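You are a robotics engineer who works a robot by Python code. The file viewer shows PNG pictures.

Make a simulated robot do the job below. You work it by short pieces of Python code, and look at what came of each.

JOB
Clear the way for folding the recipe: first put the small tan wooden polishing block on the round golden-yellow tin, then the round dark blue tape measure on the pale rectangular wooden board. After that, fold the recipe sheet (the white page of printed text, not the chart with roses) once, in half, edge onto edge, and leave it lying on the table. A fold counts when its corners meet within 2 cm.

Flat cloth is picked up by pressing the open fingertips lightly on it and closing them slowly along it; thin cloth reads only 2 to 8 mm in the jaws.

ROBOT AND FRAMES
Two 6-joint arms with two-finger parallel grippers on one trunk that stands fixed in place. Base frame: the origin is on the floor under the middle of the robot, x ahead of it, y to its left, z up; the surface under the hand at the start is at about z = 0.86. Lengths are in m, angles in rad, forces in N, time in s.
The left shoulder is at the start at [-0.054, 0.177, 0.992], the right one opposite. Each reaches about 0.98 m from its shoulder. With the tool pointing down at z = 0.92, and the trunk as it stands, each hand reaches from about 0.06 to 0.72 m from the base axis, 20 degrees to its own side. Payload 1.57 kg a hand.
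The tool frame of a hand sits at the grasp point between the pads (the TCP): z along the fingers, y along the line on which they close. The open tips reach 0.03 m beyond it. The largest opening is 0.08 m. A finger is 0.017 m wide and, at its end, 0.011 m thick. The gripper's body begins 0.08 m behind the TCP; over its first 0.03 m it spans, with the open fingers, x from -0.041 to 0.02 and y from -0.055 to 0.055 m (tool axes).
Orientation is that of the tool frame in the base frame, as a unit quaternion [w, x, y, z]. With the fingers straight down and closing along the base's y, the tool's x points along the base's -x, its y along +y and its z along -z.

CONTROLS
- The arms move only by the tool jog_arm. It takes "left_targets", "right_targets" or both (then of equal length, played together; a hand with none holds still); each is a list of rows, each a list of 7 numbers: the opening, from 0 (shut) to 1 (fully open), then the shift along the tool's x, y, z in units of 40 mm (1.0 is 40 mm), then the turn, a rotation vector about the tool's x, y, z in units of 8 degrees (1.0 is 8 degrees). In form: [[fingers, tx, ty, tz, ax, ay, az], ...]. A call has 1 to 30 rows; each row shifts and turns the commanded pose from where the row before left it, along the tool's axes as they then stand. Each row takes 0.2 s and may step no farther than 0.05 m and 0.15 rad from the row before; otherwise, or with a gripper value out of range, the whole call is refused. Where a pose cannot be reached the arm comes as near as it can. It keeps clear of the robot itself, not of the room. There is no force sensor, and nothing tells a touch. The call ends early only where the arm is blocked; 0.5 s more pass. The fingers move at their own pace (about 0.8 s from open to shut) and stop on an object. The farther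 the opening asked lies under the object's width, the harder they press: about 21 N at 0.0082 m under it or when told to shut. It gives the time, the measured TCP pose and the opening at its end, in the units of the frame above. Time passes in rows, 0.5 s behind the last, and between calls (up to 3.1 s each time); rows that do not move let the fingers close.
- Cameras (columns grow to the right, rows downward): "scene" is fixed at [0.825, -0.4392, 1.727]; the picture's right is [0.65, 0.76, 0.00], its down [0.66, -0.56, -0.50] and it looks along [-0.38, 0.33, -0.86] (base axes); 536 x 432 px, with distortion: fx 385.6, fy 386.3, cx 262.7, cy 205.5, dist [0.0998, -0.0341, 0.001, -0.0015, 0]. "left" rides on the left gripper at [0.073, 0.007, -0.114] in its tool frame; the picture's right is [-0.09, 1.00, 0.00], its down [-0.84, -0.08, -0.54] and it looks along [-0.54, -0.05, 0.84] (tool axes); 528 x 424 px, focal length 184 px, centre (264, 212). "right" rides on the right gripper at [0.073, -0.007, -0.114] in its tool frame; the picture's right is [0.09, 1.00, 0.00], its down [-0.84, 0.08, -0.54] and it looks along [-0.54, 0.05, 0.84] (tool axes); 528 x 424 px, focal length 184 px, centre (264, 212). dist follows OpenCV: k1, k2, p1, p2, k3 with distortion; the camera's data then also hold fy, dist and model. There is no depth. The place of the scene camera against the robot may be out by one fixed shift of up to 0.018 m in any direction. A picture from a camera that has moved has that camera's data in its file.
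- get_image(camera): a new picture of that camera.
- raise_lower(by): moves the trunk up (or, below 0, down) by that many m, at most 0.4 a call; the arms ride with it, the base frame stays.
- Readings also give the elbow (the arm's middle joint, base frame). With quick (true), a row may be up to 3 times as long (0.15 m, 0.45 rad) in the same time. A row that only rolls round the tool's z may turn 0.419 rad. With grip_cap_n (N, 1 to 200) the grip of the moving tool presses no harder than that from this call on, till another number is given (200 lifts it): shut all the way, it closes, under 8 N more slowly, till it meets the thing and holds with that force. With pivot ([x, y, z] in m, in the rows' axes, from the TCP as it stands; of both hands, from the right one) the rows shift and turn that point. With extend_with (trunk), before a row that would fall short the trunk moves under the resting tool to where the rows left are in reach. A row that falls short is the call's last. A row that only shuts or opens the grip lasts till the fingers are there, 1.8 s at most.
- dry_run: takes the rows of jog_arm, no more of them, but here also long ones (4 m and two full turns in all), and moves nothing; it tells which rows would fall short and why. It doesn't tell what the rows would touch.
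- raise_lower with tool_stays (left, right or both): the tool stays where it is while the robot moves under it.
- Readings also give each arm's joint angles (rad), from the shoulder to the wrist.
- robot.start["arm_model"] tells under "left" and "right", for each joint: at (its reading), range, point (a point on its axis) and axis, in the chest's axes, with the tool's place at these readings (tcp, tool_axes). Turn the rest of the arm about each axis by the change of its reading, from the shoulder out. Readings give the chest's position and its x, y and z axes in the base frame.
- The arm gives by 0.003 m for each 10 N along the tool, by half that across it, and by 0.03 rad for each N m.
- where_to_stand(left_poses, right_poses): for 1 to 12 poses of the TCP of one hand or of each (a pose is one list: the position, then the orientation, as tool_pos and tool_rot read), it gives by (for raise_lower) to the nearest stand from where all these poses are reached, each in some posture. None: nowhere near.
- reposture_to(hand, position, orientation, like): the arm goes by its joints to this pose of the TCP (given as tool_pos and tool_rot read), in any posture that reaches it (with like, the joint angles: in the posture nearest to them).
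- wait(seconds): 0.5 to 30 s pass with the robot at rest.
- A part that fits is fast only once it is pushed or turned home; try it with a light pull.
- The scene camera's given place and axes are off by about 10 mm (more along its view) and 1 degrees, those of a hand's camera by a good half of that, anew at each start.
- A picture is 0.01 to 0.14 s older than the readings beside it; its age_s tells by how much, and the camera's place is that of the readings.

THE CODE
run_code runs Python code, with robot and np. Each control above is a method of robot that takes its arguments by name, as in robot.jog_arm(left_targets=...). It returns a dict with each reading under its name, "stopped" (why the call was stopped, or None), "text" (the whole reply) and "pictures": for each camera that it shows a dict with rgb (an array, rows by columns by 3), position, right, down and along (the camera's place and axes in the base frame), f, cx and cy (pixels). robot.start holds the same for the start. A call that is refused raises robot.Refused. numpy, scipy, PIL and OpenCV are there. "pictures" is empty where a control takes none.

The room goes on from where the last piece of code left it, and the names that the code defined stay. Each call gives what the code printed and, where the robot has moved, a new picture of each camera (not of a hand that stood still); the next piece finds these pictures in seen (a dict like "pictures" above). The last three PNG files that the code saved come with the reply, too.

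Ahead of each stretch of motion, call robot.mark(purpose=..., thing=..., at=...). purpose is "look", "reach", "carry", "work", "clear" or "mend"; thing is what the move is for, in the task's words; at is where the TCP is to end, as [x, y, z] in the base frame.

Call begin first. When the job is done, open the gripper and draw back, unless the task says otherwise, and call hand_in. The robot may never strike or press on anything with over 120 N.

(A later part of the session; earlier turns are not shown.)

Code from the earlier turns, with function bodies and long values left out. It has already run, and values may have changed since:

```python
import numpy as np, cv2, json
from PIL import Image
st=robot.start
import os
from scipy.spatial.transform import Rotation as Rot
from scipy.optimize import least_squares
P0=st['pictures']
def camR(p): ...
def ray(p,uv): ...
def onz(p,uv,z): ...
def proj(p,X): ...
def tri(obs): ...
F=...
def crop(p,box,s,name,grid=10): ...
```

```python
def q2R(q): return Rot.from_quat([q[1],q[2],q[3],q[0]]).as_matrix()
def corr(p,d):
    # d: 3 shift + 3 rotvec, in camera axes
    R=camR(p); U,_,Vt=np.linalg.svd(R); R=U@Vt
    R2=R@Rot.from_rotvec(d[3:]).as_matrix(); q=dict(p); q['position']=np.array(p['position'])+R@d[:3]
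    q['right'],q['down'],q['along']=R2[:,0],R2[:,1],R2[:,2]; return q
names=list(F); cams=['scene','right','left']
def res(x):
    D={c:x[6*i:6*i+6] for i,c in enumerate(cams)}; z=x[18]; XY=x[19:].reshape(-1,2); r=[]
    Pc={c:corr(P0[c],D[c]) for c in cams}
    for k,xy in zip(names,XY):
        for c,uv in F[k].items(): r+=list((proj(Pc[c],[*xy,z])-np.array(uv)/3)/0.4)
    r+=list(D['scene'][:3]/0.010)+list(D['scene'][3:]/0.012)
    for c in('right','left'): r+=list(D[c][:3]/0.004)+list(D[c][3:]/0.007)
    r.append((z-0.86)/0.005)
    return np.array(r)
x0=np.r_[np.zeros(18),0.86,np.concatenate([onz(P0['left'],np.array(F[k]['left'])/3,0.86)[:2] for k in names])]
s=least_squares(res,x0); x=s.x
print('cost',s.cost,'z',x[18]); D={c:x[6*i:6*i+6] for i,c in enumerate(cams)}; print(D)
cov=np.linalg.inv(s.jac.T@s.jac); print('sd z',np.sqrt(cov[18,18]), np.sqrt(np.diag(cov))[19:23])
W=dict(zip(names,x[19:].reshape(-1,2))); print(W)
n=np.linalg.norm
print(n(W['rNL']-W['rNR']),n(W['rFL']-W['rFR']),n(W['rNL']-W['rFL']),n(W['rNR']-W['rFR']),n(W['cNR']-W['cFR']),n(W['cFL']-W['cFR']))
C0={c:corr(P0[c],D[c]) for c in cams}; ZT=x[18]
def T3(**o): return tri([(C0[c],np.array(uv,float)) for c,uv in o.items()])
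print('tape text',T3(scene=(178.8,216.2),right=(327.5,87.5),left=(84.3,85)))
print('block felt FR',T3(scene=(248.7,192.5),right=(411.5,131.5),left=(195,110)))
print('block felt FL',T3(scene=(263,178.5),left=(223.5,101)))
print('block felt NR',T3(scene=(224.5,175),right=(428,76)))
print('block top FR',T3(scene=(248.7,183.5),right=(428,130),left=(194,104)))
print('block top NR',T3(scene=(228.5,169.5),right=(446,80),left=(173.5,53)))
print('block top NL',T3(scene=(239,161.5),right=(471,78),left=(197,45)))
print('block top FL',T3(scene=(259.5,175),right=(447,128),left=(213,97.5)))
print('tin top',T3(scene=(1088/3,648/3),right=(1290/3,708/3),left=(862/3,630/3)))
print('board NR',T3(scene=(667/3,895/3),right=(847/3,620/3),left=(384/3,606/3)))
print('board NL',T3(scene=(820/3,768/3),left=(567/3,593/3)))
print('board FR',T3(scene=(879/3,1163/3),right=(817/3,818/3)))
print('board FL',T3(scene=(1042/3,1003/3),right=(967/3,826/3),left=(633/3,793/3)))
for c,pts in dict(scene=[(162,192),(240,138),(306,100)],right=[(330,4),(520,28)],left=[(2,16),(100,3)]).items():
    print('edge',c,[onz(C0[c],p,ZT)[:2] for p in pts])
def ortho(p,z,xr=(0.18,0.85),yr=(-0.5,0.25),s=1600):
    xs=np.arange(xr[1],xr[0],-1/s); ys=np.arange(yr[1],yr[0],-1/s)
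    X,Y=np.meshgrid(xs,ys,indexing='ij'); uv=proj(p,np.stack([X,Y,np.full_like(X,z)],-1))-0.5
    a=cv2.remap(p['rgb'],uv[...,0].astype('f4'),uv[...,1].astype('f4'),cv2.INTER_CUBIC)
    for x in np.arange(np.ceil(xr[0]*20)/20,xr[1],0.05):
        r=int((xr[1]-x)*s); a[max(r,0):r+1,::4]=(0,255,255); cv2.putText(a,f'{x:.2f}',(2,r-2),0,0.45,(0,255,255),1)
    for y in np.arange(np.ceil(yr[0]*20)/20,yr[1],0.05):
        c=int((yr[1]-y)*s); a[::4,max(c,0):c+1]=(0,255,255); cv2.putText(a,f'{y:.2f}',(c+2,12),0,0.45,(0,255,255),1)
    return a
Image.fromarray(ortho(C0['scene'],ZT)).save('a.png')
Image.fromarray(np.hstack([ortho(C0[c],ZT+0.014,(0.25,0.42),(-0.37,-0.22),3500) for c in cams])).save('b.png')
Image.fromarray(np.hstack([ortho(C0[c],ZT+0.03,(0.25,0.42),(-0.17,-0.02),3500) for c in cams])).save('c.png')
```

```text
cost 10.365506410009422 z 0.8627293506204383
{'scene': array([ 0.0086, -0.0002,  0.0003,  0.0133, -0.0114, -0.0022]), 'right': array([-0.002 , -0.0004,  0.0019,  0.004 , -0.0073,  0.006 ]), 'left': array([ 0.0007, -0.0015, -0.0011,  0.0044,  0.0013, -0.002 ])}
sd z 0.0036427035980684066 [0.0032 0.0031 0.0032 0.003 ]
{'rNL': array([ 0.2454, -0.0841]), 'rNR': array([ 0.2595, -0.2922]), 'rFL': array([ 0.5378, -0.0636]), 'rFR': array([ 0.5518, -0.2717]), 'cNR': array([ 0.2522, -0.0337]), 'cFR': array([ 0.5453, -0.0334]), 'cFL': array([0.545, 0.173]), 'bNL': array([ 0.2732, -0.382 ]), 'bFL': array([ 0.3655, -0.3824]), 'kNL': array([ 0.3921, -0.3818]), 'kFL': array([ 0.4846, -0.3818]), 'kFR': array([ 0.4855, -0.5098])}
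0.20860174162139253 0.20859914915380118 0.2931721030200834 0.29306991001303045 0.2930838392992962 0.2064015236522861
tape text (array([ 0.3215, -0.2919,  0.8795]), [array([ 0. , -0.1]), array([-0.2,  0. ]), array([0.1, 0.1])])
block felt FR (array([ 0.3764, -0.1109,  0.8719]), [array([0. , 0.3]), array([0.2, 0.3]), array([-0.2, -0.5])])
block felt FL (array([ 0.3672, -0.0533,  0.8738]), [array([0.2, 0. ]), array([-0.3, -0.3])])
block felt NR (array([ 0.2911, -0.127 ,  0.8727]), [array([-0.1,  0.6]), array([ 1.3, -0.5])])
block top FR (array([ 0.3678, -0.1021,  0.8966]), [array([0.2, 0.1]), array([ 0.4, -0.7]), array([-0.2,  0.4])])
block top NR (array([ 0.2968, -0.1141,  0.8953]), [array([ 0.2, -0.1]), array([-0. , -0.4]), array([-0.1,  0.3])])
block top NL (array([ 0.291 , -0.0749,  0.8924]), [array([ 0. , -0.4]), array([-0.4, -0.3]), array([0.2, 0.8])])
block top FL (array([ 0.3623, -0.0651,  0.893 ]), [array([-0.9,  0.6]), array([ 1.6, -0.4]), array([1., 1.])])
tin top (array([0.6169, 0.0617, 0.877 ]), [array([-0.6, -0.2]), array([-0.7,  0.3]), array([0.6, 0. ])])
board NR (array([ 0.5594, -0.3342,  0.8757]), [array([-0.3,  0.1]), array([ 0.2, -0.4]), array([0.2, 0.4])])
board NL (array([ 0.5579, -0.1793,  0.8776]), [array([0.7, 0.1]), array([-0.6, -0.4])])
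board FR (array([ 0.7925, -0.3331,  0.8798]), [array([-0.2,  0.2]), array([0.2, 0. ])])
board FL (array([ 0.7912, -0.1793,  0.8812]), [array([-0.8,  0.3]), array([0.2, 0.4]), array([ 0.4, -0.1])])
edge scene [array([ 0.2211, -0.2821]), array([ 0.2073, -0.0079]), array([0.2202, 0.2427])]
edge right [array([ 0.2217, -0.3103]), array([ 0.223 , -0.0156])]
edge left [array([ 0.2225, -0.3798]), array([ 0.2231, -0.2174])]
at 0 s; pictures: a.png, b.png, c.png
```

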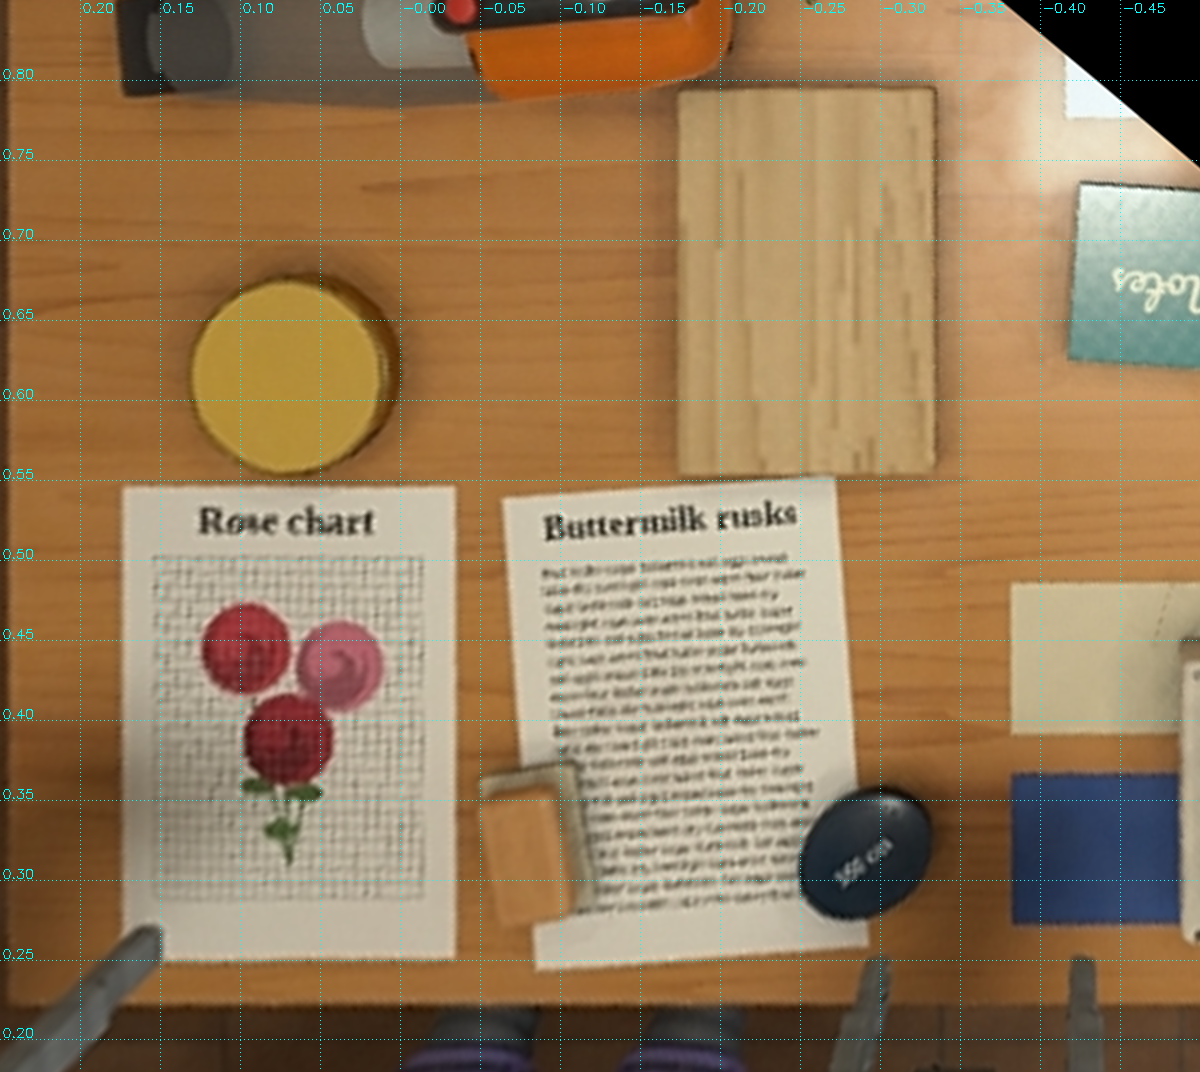

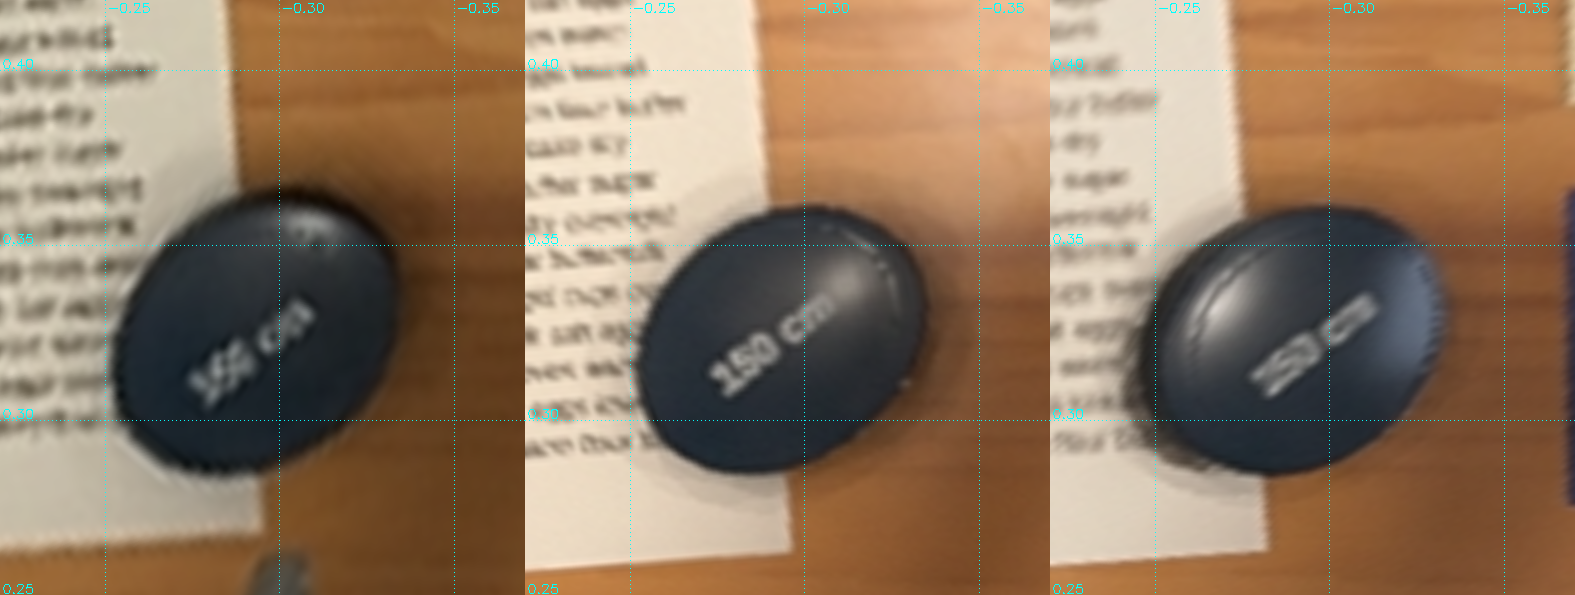

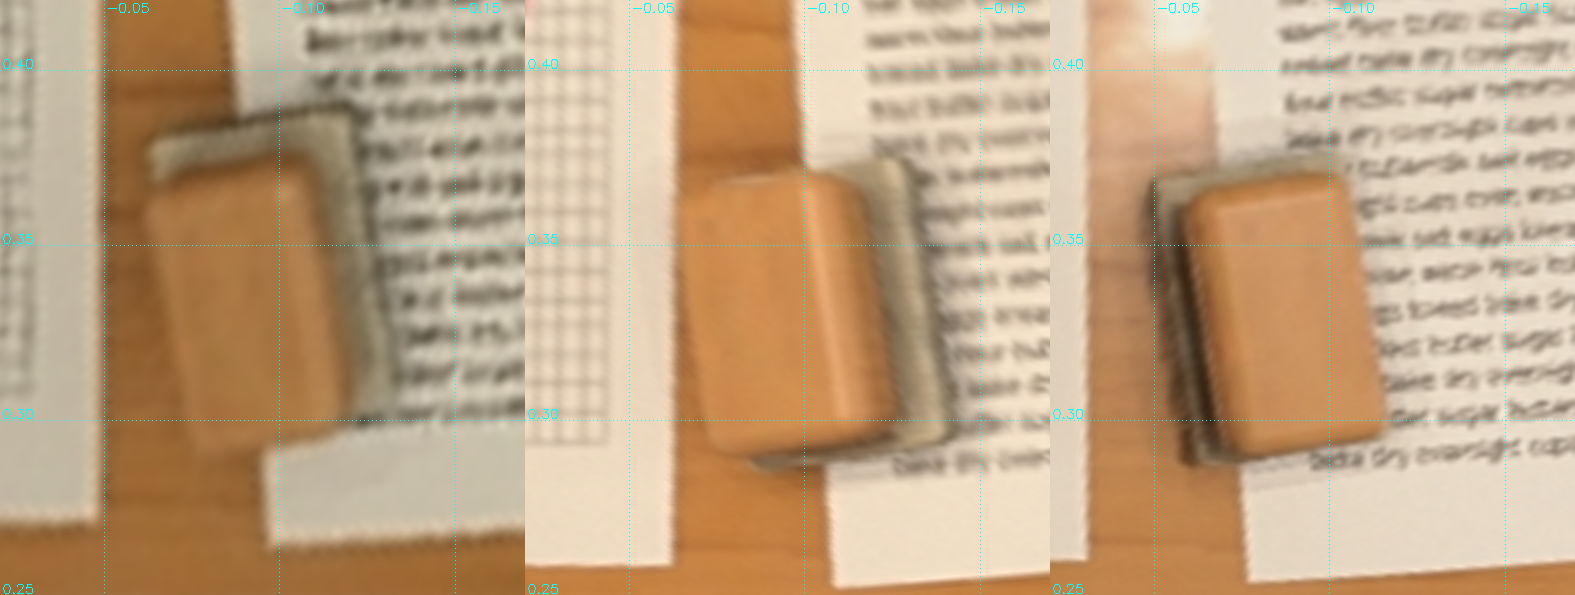

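```python
from scipy.spatial.transform import Slerp
from scipy.interpolate import PchipInterpolator
R0=np.diag([-1.,1,-1])
def Rz(d): return Rot.from_euler('z',d,degrees=True).as_matrix()
def Ry(d): return Rot.from_euler('y',d,degrees=True).as_matrix()
def Rx(d): return Rot.from_euler('x',d,degrees=True).as_matrix()
def down(yaw): return Rz(yaw)@R0
def R2q(R): q=Rot.from_matrix(R).as_quat(); return [q[3],q[0],q[1],q[2]]
CMD={h:dict(p=np.array(st[h+'_tool_pos']),R=q2R(st[h+'_tool_rot']),g=1.0) for h in('left','right')}
LAST=st; LOG=[]
def path(h,wps,v=0.04,w=0.12,n=None,start=None,ease=True):
    """wps: list of (p,R,g); smooth path through them -> list of (p,R,g) per row"""
    c=start or (CMD[h]['p'],CMD[h]['R'],CMD[h]['g'])
    Ps=[np.array(c[0],float)]+[np.array(a[0],float) for a in wps]; Rs=[c[1]]+[a[1] for a in wps]; G=[c[2]]+[a[2] for a in wps]
    L=[0]
    for i in range(1,len(Ps)):
        L.append(L[-1]+max(np.linalg.norm(Ps[i]-Ps[i-1])/v,Rot.from_matrix(Rs[i-1].T@Rs[i]).magnitude()/w,1e-3))
    L=np.array(L); N=n or int(np.ceil(L[-1]+(1.5 if ease else 0)))
    if ease and N>=4:
        wt=np.ones(N); wt[0]=wt[-1]=0.45; wt[1]=wt[-2]=0.85
    else: wt=np.ones(N)
    s=np.clip(np.cumsum(wt)/wt.sum()*L[-1],0,L[-1])
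    pp=PchipInterpolator(L,np.array(Ps))(s); rr=Slerp(L,Rot.from_matrix(np.array(Rs)))(s).as_matrix(); gg=np.interp(s,L,G)
    return [(pp[i],rr[i],float(gg[i])) for i in range(N)]
def torows(h,seq,start=None):
    p,R=(CMD[h]['p'],CMD[h]['R']) if start is None else start[:2]; rows=[]
    for p2,R2,g in seq:
        t=R.T@(np.array(p2)-p); a=Rot.from_matrix(R.T@R2).as_rotvec()
        rows.append([float(np.clip(g,0,1))]+list(map(float,t/0.04))+list(map(float,a/np.radians(8)))); p,R=np.array(p2),R2
    return rows
def pad(h,seq,n):
    seq=list(seq) or [(CMD[h]['p'],CMD[h]['R'],CMD[h]['g'])]
    return seq+[seq[-1]]*(n-len(seq))
def status(r):
    for h in('left','right'):
        p=np.array(r[h+'_tool_pos']);R=q2R(r[h+'_tool_rot'])
        print(h,'pos',p,'err',np.round((p-CMD[h]['p'])*1000,1),'rot err',np.round(np.degrees(Rot.from_matrix(R@CMD[h]['R'].T).as_rotvec()),2),'w',r[h+'_width'],'q',r[h+'_joint angles'])
    print('t',r['clock'],'stopped',r['stopped'],'chest',r['chest position'])
def go(left=None,right=None,quiet=False,**kw):
    global LAST
    S={h:s for h,s in(('left',left),('right',right)) if s}; n=max(len(s) for s in S.values())
    S={h:pad(h,s,n) for h,s in S.items()}
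    r=robot.jog_arm(**{h+'_targets':torows(h,s) for h,s in S.items()},**kw)
    for h,s in S.items(): CMD[h].update(p=np.array(s[-1][0]),R=s[-1][1],g=s[-1][2])
    LAST=r; LOG.append(r)
    if not quiet: status(r)
    if r['stopped']: print(r['text'])
    return r
def dry(left=None,right=None):
    S={h:s for h,s in(('left',left),('right',right)) if s}; n=max(len(s) for s in S.values())
    r=robot.dry_run(**{h+'_targets':torows(h,pad(h,s,n)) for h,s in S.items()}); print(r['text']); return r
def hold(h,g,n=1): return [(CMD[h]['p'],CMD[h]['R'],g)]*n
blk=np.array([0.329,-0.089]); tin=np.array([0.617,0.062]); tape=np.array([0.322,-0.293])
dry(left=[([*blk,0.96],down(9.6),1),([*blk,0.907],down(9.6),1),([*blk,0.97],down(9.6),1),([*tin,0.97],down(0),1),([*tin,0.925],down(0),1)])
dry(right=[([*tape,0.95],down(-51),1),([*tape,0.895],down(-51),1),([*tape,0.96],down(-51),1),([0.66,-0.256,0.96],down(-30),1),([0.66,-0.256,0.91],down(-30),1)])
```

```text
every row is in reach
every row is in reach
at 0 s; pictures: scene
```

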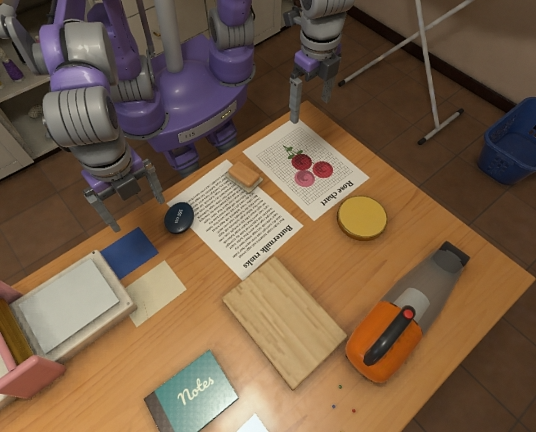

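```python
robot.mark(purpose='reach',thing='polishing block',at=[0.329,-0.089,0.907])
r=go(left=path('left',[([0.338,-0.08,1.02],down(9),1),([*blk,0.96],down(9.6),1)]))
print(r['text']); print(r['pictures'].keys())
```

```text
left pos [ 0.3302 -0.0885  0.9602] err [1.2 0.5 0.2] rot err [-0.1  -0.12 -0.08] w 0.08 q [-0.642, 0.119, 0.0, 1.897, -0.084, 1.454, 0.812]
right pos [ 0.4099 -0.3859  1.1383] err [0. 0. 0.] rot err [0. 0. 0.] w 0.0798 q [0.476, 0.159, 0.0, 1.285, 0.066, 1.443, -0.48]
t 2.1 stopped None chest [-0.0835, -0.0003, 0.998]
clock: 2.1
left_tool_pos: [0.3302, -0.0885, 0.9602]
left_tool_rot: [0.001, -0.083, 0.997, -0.001]
left_width: 0.08
left_joint angles: [-0.642, 0.119, 0.0, 1.897, -0.084, 1.454, 0.812]
left_elbow: [0.0241, 0.1498, 1.324]
right_tool_pos: [0.4099, -0.3859, 1.1383]
right_tool_rot: [-0.001, 0.001, 1.0, 0.0]
right_width: 0.0798
right_joint angles: [0.476, 0.159, 0.0, 1.285, 0.066, 1.443, -0.48]
right_elbow: [0.0401, -0.1993, 1.318]
left joints allow a turn about the tool's z of: [3.665, -2.094]
trunk travel left (down, up): [-0.275, 0.053]
chest position: [-0.0835, -0.0003, 0.998]
chest axes: [[0.9899, 0.0, -0.1418], [0.0, 1.0, 0.0], [0.1418, 0.0, 0.9899]]
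dict_keys([])
at 2 s; pictures: scene, left
```

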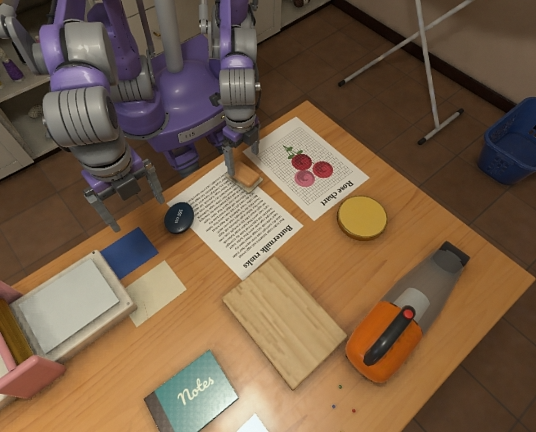

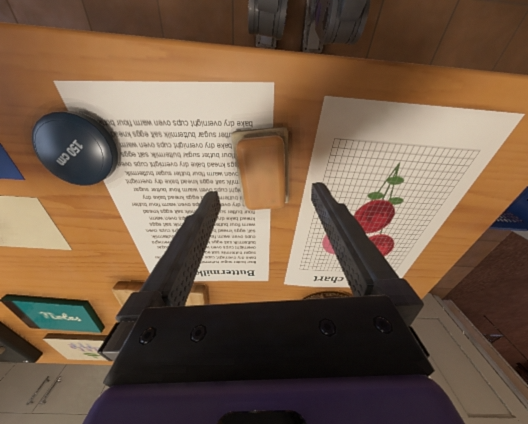

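```python
P1=dict(seen)
def big(p,name,s=3):
    im=Image.fromarray(p['rgb']); im.resize((im.width*s,im.height*s),Image.LANCZOS).save(name)
big(P1['left'],'a.png')
crop(P1['scene'],(200,110,290,210),10,'b.png')
print({k:v for k,v in P1['left'].items() if k!='rgb'})
```

```text
{'position': array([ 0.2557, -0.0937,  1.0724]), 'right': array([-0.075 ,  0.9972, -0.0023]), 'down': array([0.8371, 0.0642, 0.5433]), 'along': array([ 0.542 ,  0.0388, -0.8395]), 'f': 184.0, 'cx': 264.0, 'cy': 212.0, 'age_s': 0.051}
at 2 s; pictures: a.png, b.png
```

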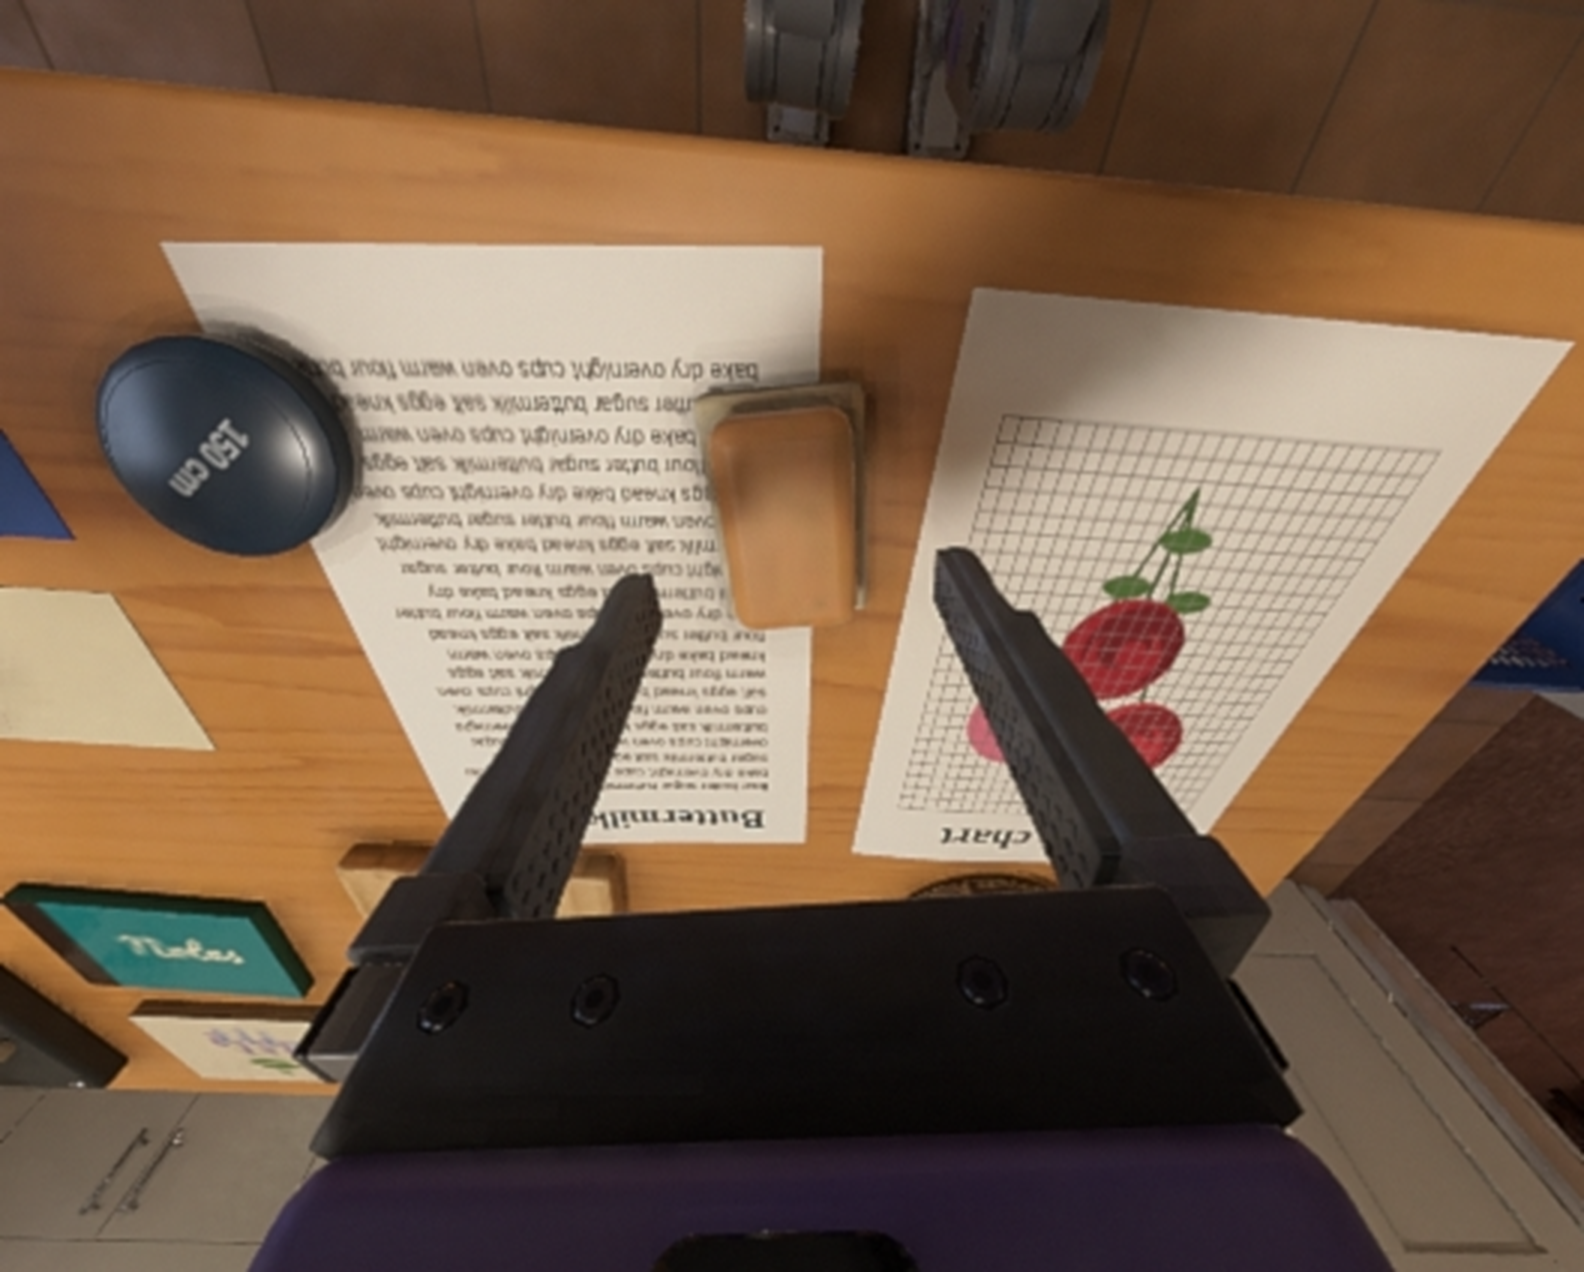

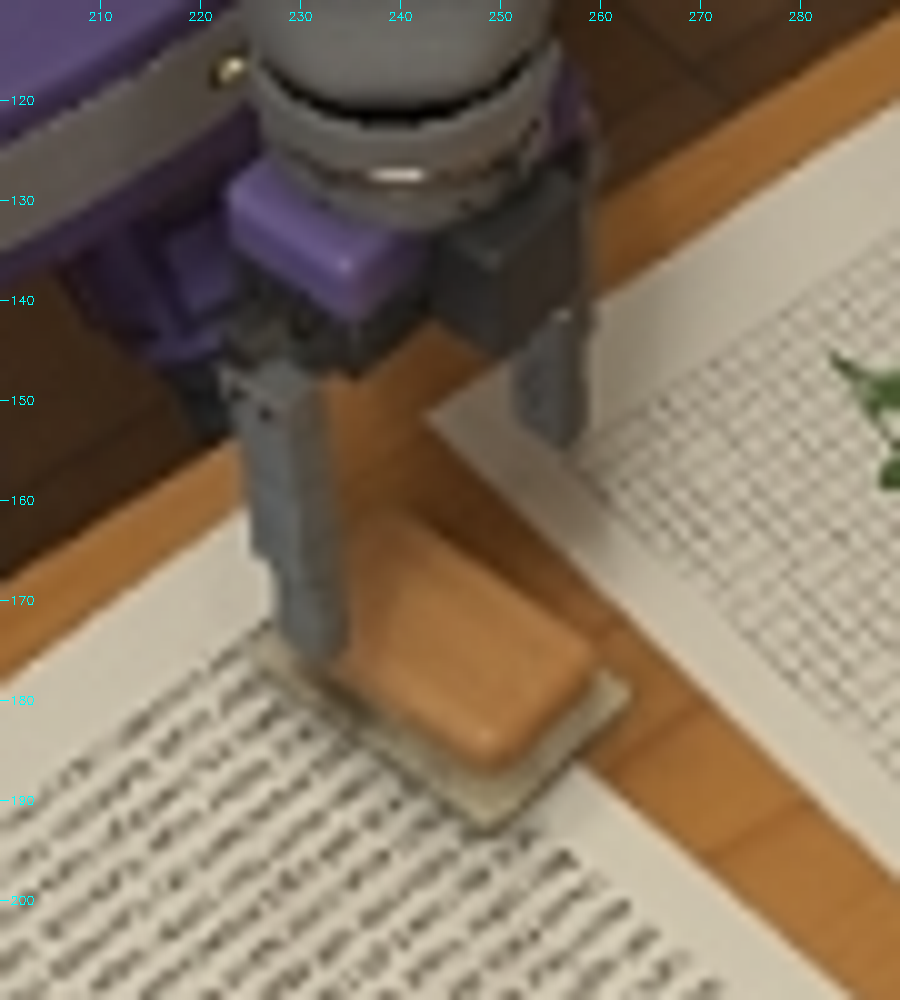

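```python
OBS=[]  # (cam name, picture, feature, uv)
for k,o in F.items():
    for c,uv in o.items(): OBS.append((c,P0[c],k,np.array(uv)/3))
for k,uv in dict(rNL=(823,247),rNR=(161,242),rFL=(805,843),cNR=(975,288),cFR=(852,851),bFL=(75,540),kNL=(110,592),kFL=(215,750),cNL=(1575,343)).items():
    OBS.append(('left',P1['left'],k,np.array(uv)/3))
OBS.append(('scene',P1['scene'],'cNL',np.array([298.5,117.3])))
def BA():
    global D,ZT,W
    names=sorted({o[2] for o in OBS})
    def res(x):
        Dd={c:x[6*i:6*i+6] for i,c in enumerate(cams)}; z=x[18]; XY=dict(zip(names,x[19:].reshape(-1,2))); r=[]; cache={}
        for c,p,k,uv in OBS:
            if id(p) not in cache: cache[id(p)]=corr(p,Dd[c])
            r+=list((proj(cache[id(p)],[*XY[k],z])-uv)/0.5)
        r+=list(Dd['scene'][:3]/0.010)+list(Dd['scene'][3:]/0.012)
        for c in('right','left'): r+=list(Dd[c][:3]/0.004)+list(Dd[c][3:]/0.007)
        r.append((z-0.86)/0.005); return np.array(r)
    x0=np.r_[np.zeros(18),0.86,np.concatenate([[onz(o[1],o[3],0.86)[:2] for o in OBS if o[2]==k][0] for k in names])]
    s=least_squares(res,x0,loss='soft_l1'); x=s.x; cov=np.linalg.inv(s.jac.T@s.jac)
    D={c:x[6*i:6*i+6] for i,c in enumerate(cams)}; ZT=x[18]; W=dict(zip(names,x[19:].reshape(-1,2)))
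    print('cost',s.cost,'ZT',ZT,'sd',np.sqrt(cov[18,18])); print(D); print(W)
    print('maxres',np.abs(s.fun[:2*len(OBS)]).max()*0.5)
    print(n(W['rNL']-W['rNR']),n(W['rFL']-W['rFR']),n(W['rNL']-W['rFL']),n(W['rNR']-W['rFR']),n(W['cNR']-W['cFR']),n(W['cFL']-W['cFR']))
BA()
def C(P,c): return corr(P[c],D[c])
C0={c:C(P0,c) for c in cams}; L1=C(P1,'left')
# fingertips of the left hand, predicted in its own camera
Rt=q2R(LAST['left_tool_rot']); pt=np.array(LAST['left_tool_pos'])
for y in(-0.04,0.04):
    print([proj(L1,pt+Rt@np.array([x,y,0.03]))*3 for x in(0.0085,-0.0085)])
print('tape text',tri([(C0['scene'],np.array((178.8,216.2))),(C0['right'],np.array((327.5,87.5))),(C0['left'],np.array((84.3,85))),(L1,np.array((208,460))/3)]))
print('tin top',T3(scene=(1088/3,648/3),right=(1290/3,708/3),left=(862/3,630/3)))
print('board NR',T3(scene=(667/3,895/3),right=(847/3,620/3),left=(384/3,606/3)))
print('block top FR',T3(scene=(248.7,183.5),right=(428,130),left=(194,104)))
Image.fromarray(np.hstack([ortho(p,0.893,(0.25,0.42),(-0.17,-0.02),3500) for p in(C0['left'],L1)])).save('a.png')
```

```text
cost 15.691548270943839 ZT 0.8588280249025977 sd 0.0029440290210192136
{'scene': array([ 0.0086,  0.0038, -0.0058,  0.0173, -0.01  , -0.0024]), 'right': array([-0.0025, -0.0015,  0.0007,  0.0049, -0.0071,  0.0061]), 'left': array([ 0.0029, -0.0013, -0.0038,  0.0051,  0.0041,  0.0015])}
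{'bFL': array([ 0.3645, -0.3822]), 'bNL': array([ 0.2705, -0.3824]), 'cFL': array([0.5458, 0.179 ]), 'cFR': array([ 0.5458, -0.0306]), 'cNL': array([0.2494, 0.1823]), 'cNR': array([ 0.2492, -0.0302]), 'kFL': array([ 0.4846, -0.3819]), 'kFR': array([ 0.4851, -0.5114]), 'kNL': array([ 0.3904, -0.3822]), 'rFL': array([ 0.5385, -0.0608]), 'rFR': array([ 0.5522, -0.2711]), 'rNL': array([ 0.2421, -0.0814]), 'rNR': array([ 0.2566, -0.2918])}
maxres 1.2927593126193528
0.2108408419101825 0.21079301847691403 0.29710058186550004 0.29631750870742346 0.29655205822143604 0.20957994268872737
[array([640.311 , 579.7517]), array([653.3838, 629.0558])]
[array([916.0764, 556.6064]), array([914.3643, 608.2424])]
tape text (array([ 0.3198, -0.2915,  0.8769]), [array([-0. , -0.2]), array([-0.1,  0.3]), array([-0.2,  0.4]), array([ 0.4, -0.6])])
tin top (array([0.6181, 0.0657, 0.874 ]), [array([-0.5, -0.2]), array([-0.6,  0.6]), array([ 0.5, -0.3])])
board NR (array([ 0.5598, -0.3343,  0.8721]), [array([-0.3,  0. ]), array([ 0.2, -0.3]), array([0.2, 0.4])])
block top FR (array([ 0.3663, -0.0998,  0.8935]), [array([0.2, 0.1]), array([ 0.4, -0.6]), array([-0.2,  0.3])])
at 2 s; pictures: a.png
```

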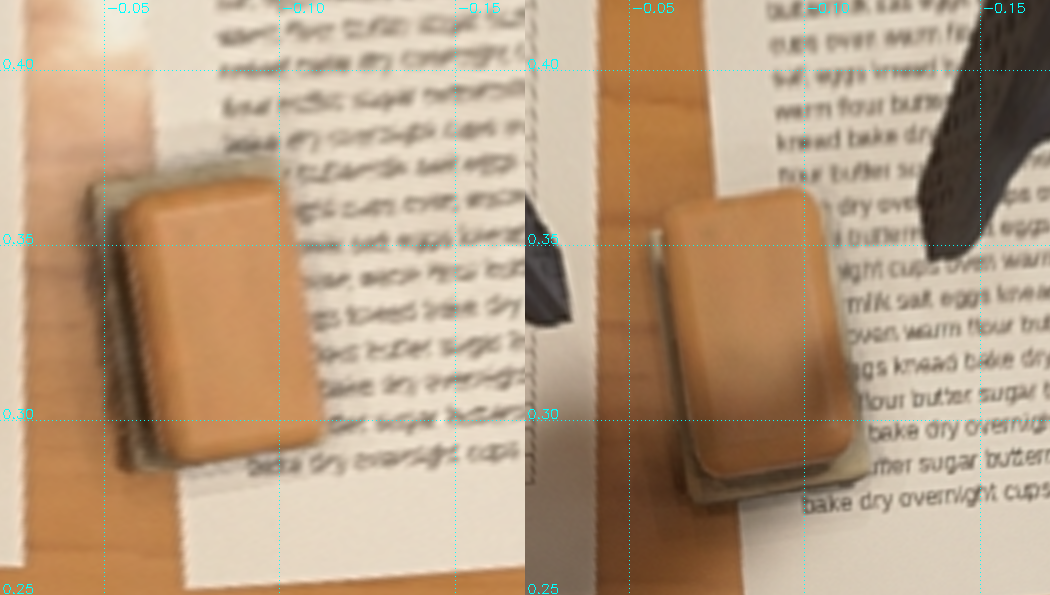

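```python
FT={'left':[((0.0085,-0.04),(653,577)),((-0.0085,-0.04),(663,622)),((0.0085,0.04),(938,550)),((-0.0085,0.04),(935,600))],
    'right':[((0.0085,-0.04),(670,542)),((-0.0085,-0.04),(674,585)),((0.0085,0.04),(962,567)),((-0.0085,0.04),(950,612))]}
def BA():
    global D,ZT,W
    names=sorted({o[2] for o in OBS})
    def res(x):
        Dd={c:x[6*i:6*i+6] for i,c in enumerate(cams)}; z=x[18]; XY=dict(zip(names,x[19:].reshape(-1,2))); r=[]; cache={}
        for c,p,k,uv in OBS:
            if id(p) not in cache: cache[id(p)]=corr(p,Dd[c])
            r+=list((proj(cache[id(p)],[*XY[k],z])-uv)/0.5)
        for h in('left','right'):
            pc=corr(P0[h],Dd[h]); Rt=q2R(st[h+'_tool_rot']); pt=np.array(st[h+'_tool_pos'])
            e=np.array([proj(pc,pt+Rt@np.array([*xy,0.03]))-np.array(uv)/3 for xy,uv in FT[h]])
            r+=[e[:,0].mean()/0.6,e[:,1].mean()/1.2,(e[2:,0].mean()-e[:2,0].mean())/2.0]
        r+=list(Dd['scene'][:3]/0.010)+list(Dd['scene'][3:]/0.012)
        for c in('right','left'): r+=list(Dd[c][:3]/0.004)+list(Dd[c][3:]/0.007)
        r.append((z-0.86)/0.005); return np.array(r)
    x0=np.r_[np.zeros(18),0.86,np.concatenate([[onz(o[1],o[3],0.86)[:2] for o in OBS if o[2]==k][0] for k in names])]
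    s=least_squares(res,x0,loss='soft_l1'); x=s.x; cov=np.linalg.inv(s.jac.T@s.jac)
    D={c:x[6*i:6*i+6] for i,c in enumerate(cams)}; ZT=x[18]; W=dict(zip(names,x[19:].reshape(-1,2)))
    print('cost',s.cost,'ZT',ZT,'sd',np.sqrt(cov[18,18])); print(D); print(W)
    print('maxres',np.abs(s.fun[:2*len(OBS)]).max()*0.5,'finger',s.fun[2*len(OBS):2*len(OBS)+6])
    print(n(W['rNL']-W['rNR']),n(W['rFL']-W['rFR']),n(W['rNL']-W['rFL']),n(W['rNR']-W['rFR']),n(W['cNR']-W['cFR']),n(W['cFL']-W['cFR']))
BA()
C0={c:C(P0,c) for c in cams}; L1=C(P1,'left')
print('tape text',tri([(C0['scene'],np.array((178.8,216.2))),(C0['right'],np.array((327.5,87.5))),(C0['left'],np.array((84.3,85))),(L1,np.array((208,460))/3)]))
print('tin top',T3(scene=(1088/3,648/3),right=(1290/3,708/3),left=(862/3,630/3)))
print('board NR',T3(scene=(667/3,895/3),right=(847/3,620/3),left=(384/3,606/3)))
print('block top FR',T3(scene=(248.7,183.5),right=(428,130),left=(194,104)))
Image.fromarray(np.hstack([ortho(p,0.893,(0.25,0.42),(-0.17,-0.02),3500) for p in(C0['left'],L1)])).save('a.png')
crop(P0['scene'],(325,185,400,250),12,'b.png')
```

```text
cost 17.755844224350703 ZT 0.8573488460225631 sd 0.00214896237043312
{'scene': array([ 0.0082,  0.0065, -0.0032,  0.0164, -0.0114, -0.0035]), 'right': array([-0.0048, -0.0011,  0.0036,  0.0048, -0.0078,  0.004 ]), 'left': array([-0.0017, -0.0014, -0.0011,  0.0039,  0.0058,  0.0008])}
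{'bFL': array([ 0.3665, -0.385 ]), 'bNL': array([ 0.2728, -0.3854]), 'cFL': array([0.5466, 0.1745]), 'cFR': array([ 0.5469, -0.0344]), 'cNL': array([0.251 , 0.1775]), 'cNR': array([ 0.2511, -0.0345]), 'kFL': array([ 0.4863, -0.3847]), 'kFR': array([ 0.4871, -0.5138]), 'kNL': array([ 0.3924, -0.385 ]), 'rFL': array([ 0.5397, -0.0645]), 'rFR': array([ 0.5536, -0.2741]), 'rNL': array([ 0.2441, -0.0856]), 'rNR': array([ 0.2589, -0.295 ])}
maxres 1.300485779888902 finger [-0.3653 -0.287  -0.7286  0.1757  0.3267 -0.6204]
0.20991219934892885 0.21005764921268194 0.29631081546882965 0.29549802965927635 0.2957700972408621 0.20892086462801807
tape text (array([ 0.3218, -0.2946,  0.8754]), [array([-0. , -0.2]), array([-0.2,  0.3]), array([-0.1,  0.3]), array([ 0.4, -0.5])])
tin top (array([0.6189, 0.0617, 0.8725]), [array([-0.5, -0.2]), array([-0.6,  0.7]), array([ 0.5, -0.4])])
board NR (array([ 0.5613, -0.337 ,  0.8709]), [array([-0.3, -0. ]), array([ 0.1, -0.3]), array([0.3, 0.5])])
block top FR (array([ 0.368 , -0.1036,  0.8921]), [array([0.2, 0.1]), array([ 0.4, -0.6]), array([-0.1,  0.3])])
at 2 s; pictures: a.png, b.png
```

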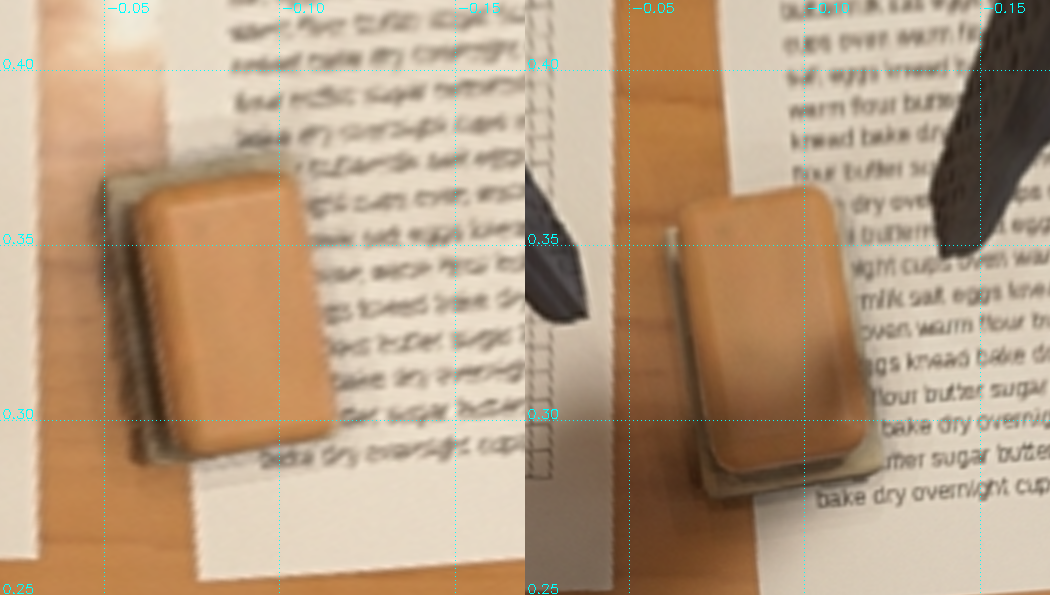

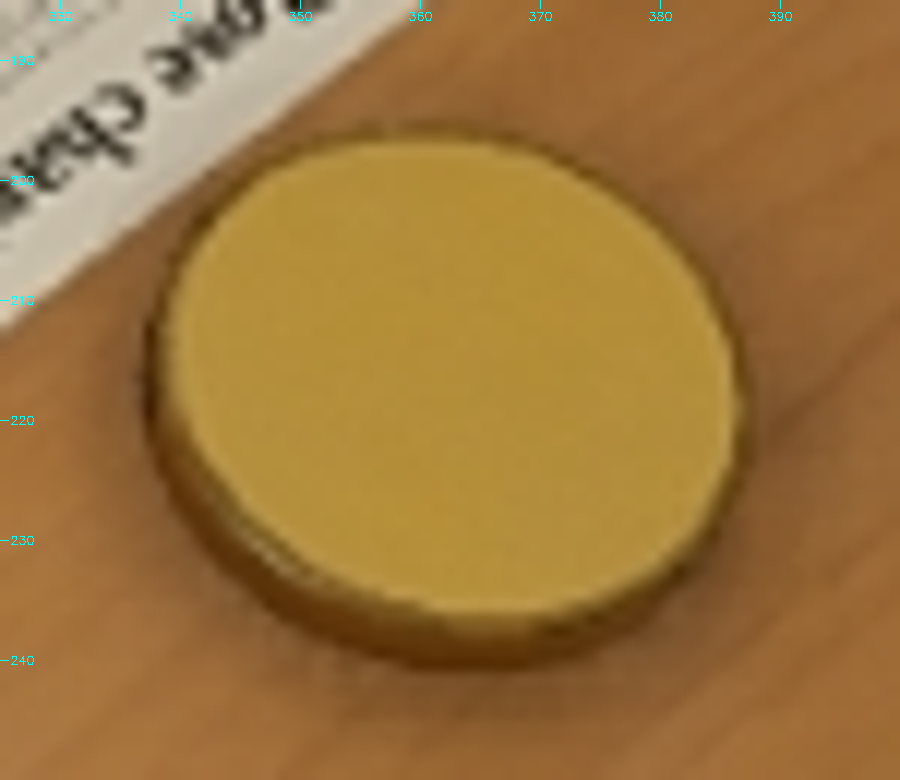

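```python
def planeimg(p,z,xr,yr,s=2000):
    xs=np.arange(xr[1],xr[0],-1/s); ys=np.arange(yr[1],yr[0],-1/s)
    X,Y=np.meshgrid(xs,ys,indexing='ij'); uv=proj(p,np.stack([X,Y,np.full_like(X,z)],-1))-0.5
    return cv2.remap(p['rgb'],uv[...,0].astype('f4'),uv[...,1].astype('f4'),cv2.INTER_LINEAR),X,Y
for z in(0.870,0.875,0.880,0.885):
    o=[]
    for c in cams:
        a,X,Y=planeimg(C0[c],z,(0.53,0.71),(-0.03,0.15)); a=a.astype(float); ref=a[170:190,170:190].reshape(-1,3).mean(0)
        m=(np.abs(a-ref).max(-1)<17).astype('u1'); nl,lab=cv2.connectedComponents(m); m=lab==lab[180,180]
        o.append(np.round([X[m].mean(),Y[m].mean(),2*np.sqrt(m.sum()/np.pi)/2000],4))
    print(z,o)
blk=np.array([0.329,-0.0915])
robot.mark(purpose='reach',thing='polishing block',at=[*blk,0.902])
seq=path('left',[([*blk,0.902],down(9.6),0.9)],v=0.025)
seq+=[(seq[-1][0],seq[-1][1],0.0)]
r=go(left=seq,grip_cap_n=12)
```

```text
0.87 [array([0.619 , 0.0644, 0.1145]), array([0.6255, 0.0675, 0.1143]), array([0.6264, 0.0599, 0.116 ])]
0.875 [array([0.6203, 0.0614, 0.1139]), array([0.6217, 0.0614, 0.113 ]), array([0.6232, 0.0594, 0.1147])]
0.88 [array([0.6216, 0.0585, 0.1132]), array([0.618 , 0.0553, 0.1115]), array([0.6199, 0.0589, 0.1133])]
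0.885 [array([0.6228, 0.0555, 0.1124]), array([0.6142, 0.0491, 0.1099]), array([0.6167, 0.0585, 0.1118])]
left pos [ 0.3296 -0.0902  0.9025] err [0.6 1.3 0.5] rot err [-0.21 -0.25 -0.08] w 0.0475 q [-0.634, 0.208, 0.0, 2.075, -0.082, 1.452, 0.805]
right pos [ 0.4097 -0.3859  1.1383] err [-0.2  0.   0. ] rot err [0. 0. 0.] w 0.0798 q [0.476, 0.159, 0.0, 1.285, 0.066, 1.443, -0.48]
t 5.0 stopped None chest [-0.0836, -0.0003, 0.998]
at 5 s; pictures: scene, left
```

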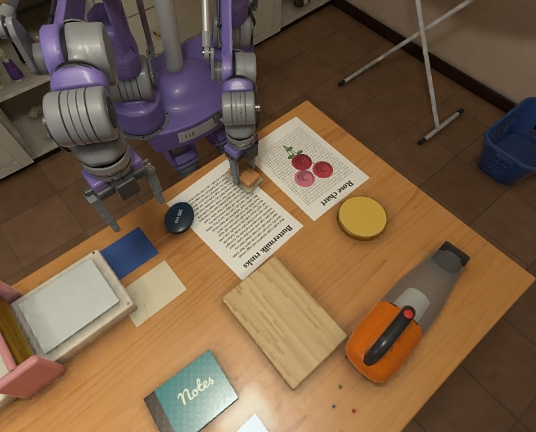

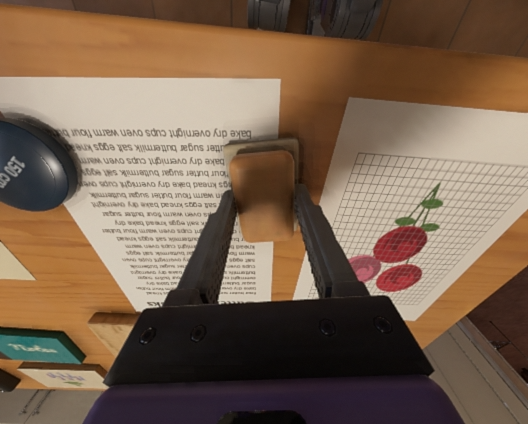

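```python
P2=dict(seen)
tin=np.array([0.621,0.060])
robot.mark(purpose='carry',thing='polishing block',at=[*tin,0.922])
seq=path('left',[([0.332,-0.09,0.935],down(9.6),0),([0.40,-0.055,0.972],down(9.6),0),([0.58,0.04,0.972],down(9.6),0),([*tin,0.94],down(9.6),0)],v=0.035)
seq+=path('left',[([*tin,0.922],down(9.6),0)],n=3,start=seq[-1])
print(len(seq))
r=go(left=seq)
```

```text
16
left pos [0.6203 0.0611 0.9213] err [-0.7  1.1 -0.7] rot err [-0.1  -0.12 -0.08] w 0.0475 q [-0.175, 0.777, 0.0, 1.574, -0.021, 1.428, 0.34]
right pos [ 0.4099 -0.3859  1.1383] err [0. 0. 0.] rot err [0. 0. 0.] w 0.0798 q [0.476, 0.159, 0.0, 1.285, 0.066, 1.443, -0.48]
t 8.6 stopped None chest [-0.0835, -0.0003, 0.998]
at 9 s; pictures: scene, left
```

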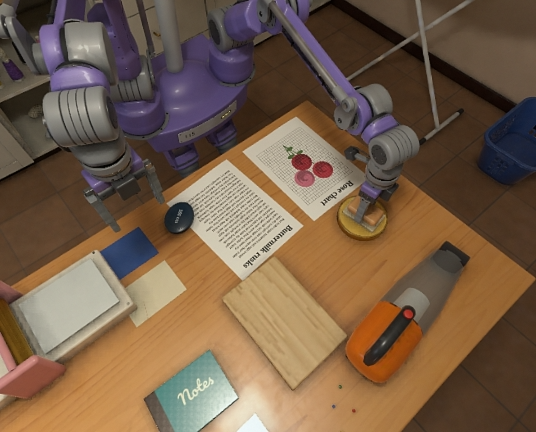

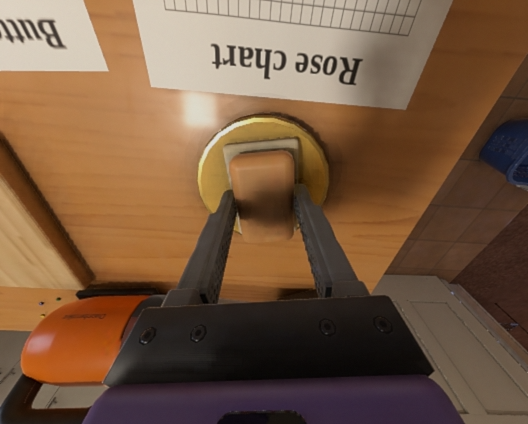

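```python
P3=dict(seen); L3=C(P3,'left')
big(P3['left'],'a.png'); crop(P3['scene'],(325,175,400,250),12,'b.png')
Image.fromarray(np.hstack([ortho(p,0.877,(0.53,0.71),(-0.03,0.15),3500) for p in(C0['left'],L3)])).save('c.png')
```

```text
at 9 s; pictures: a.png, b.png, c.png
```

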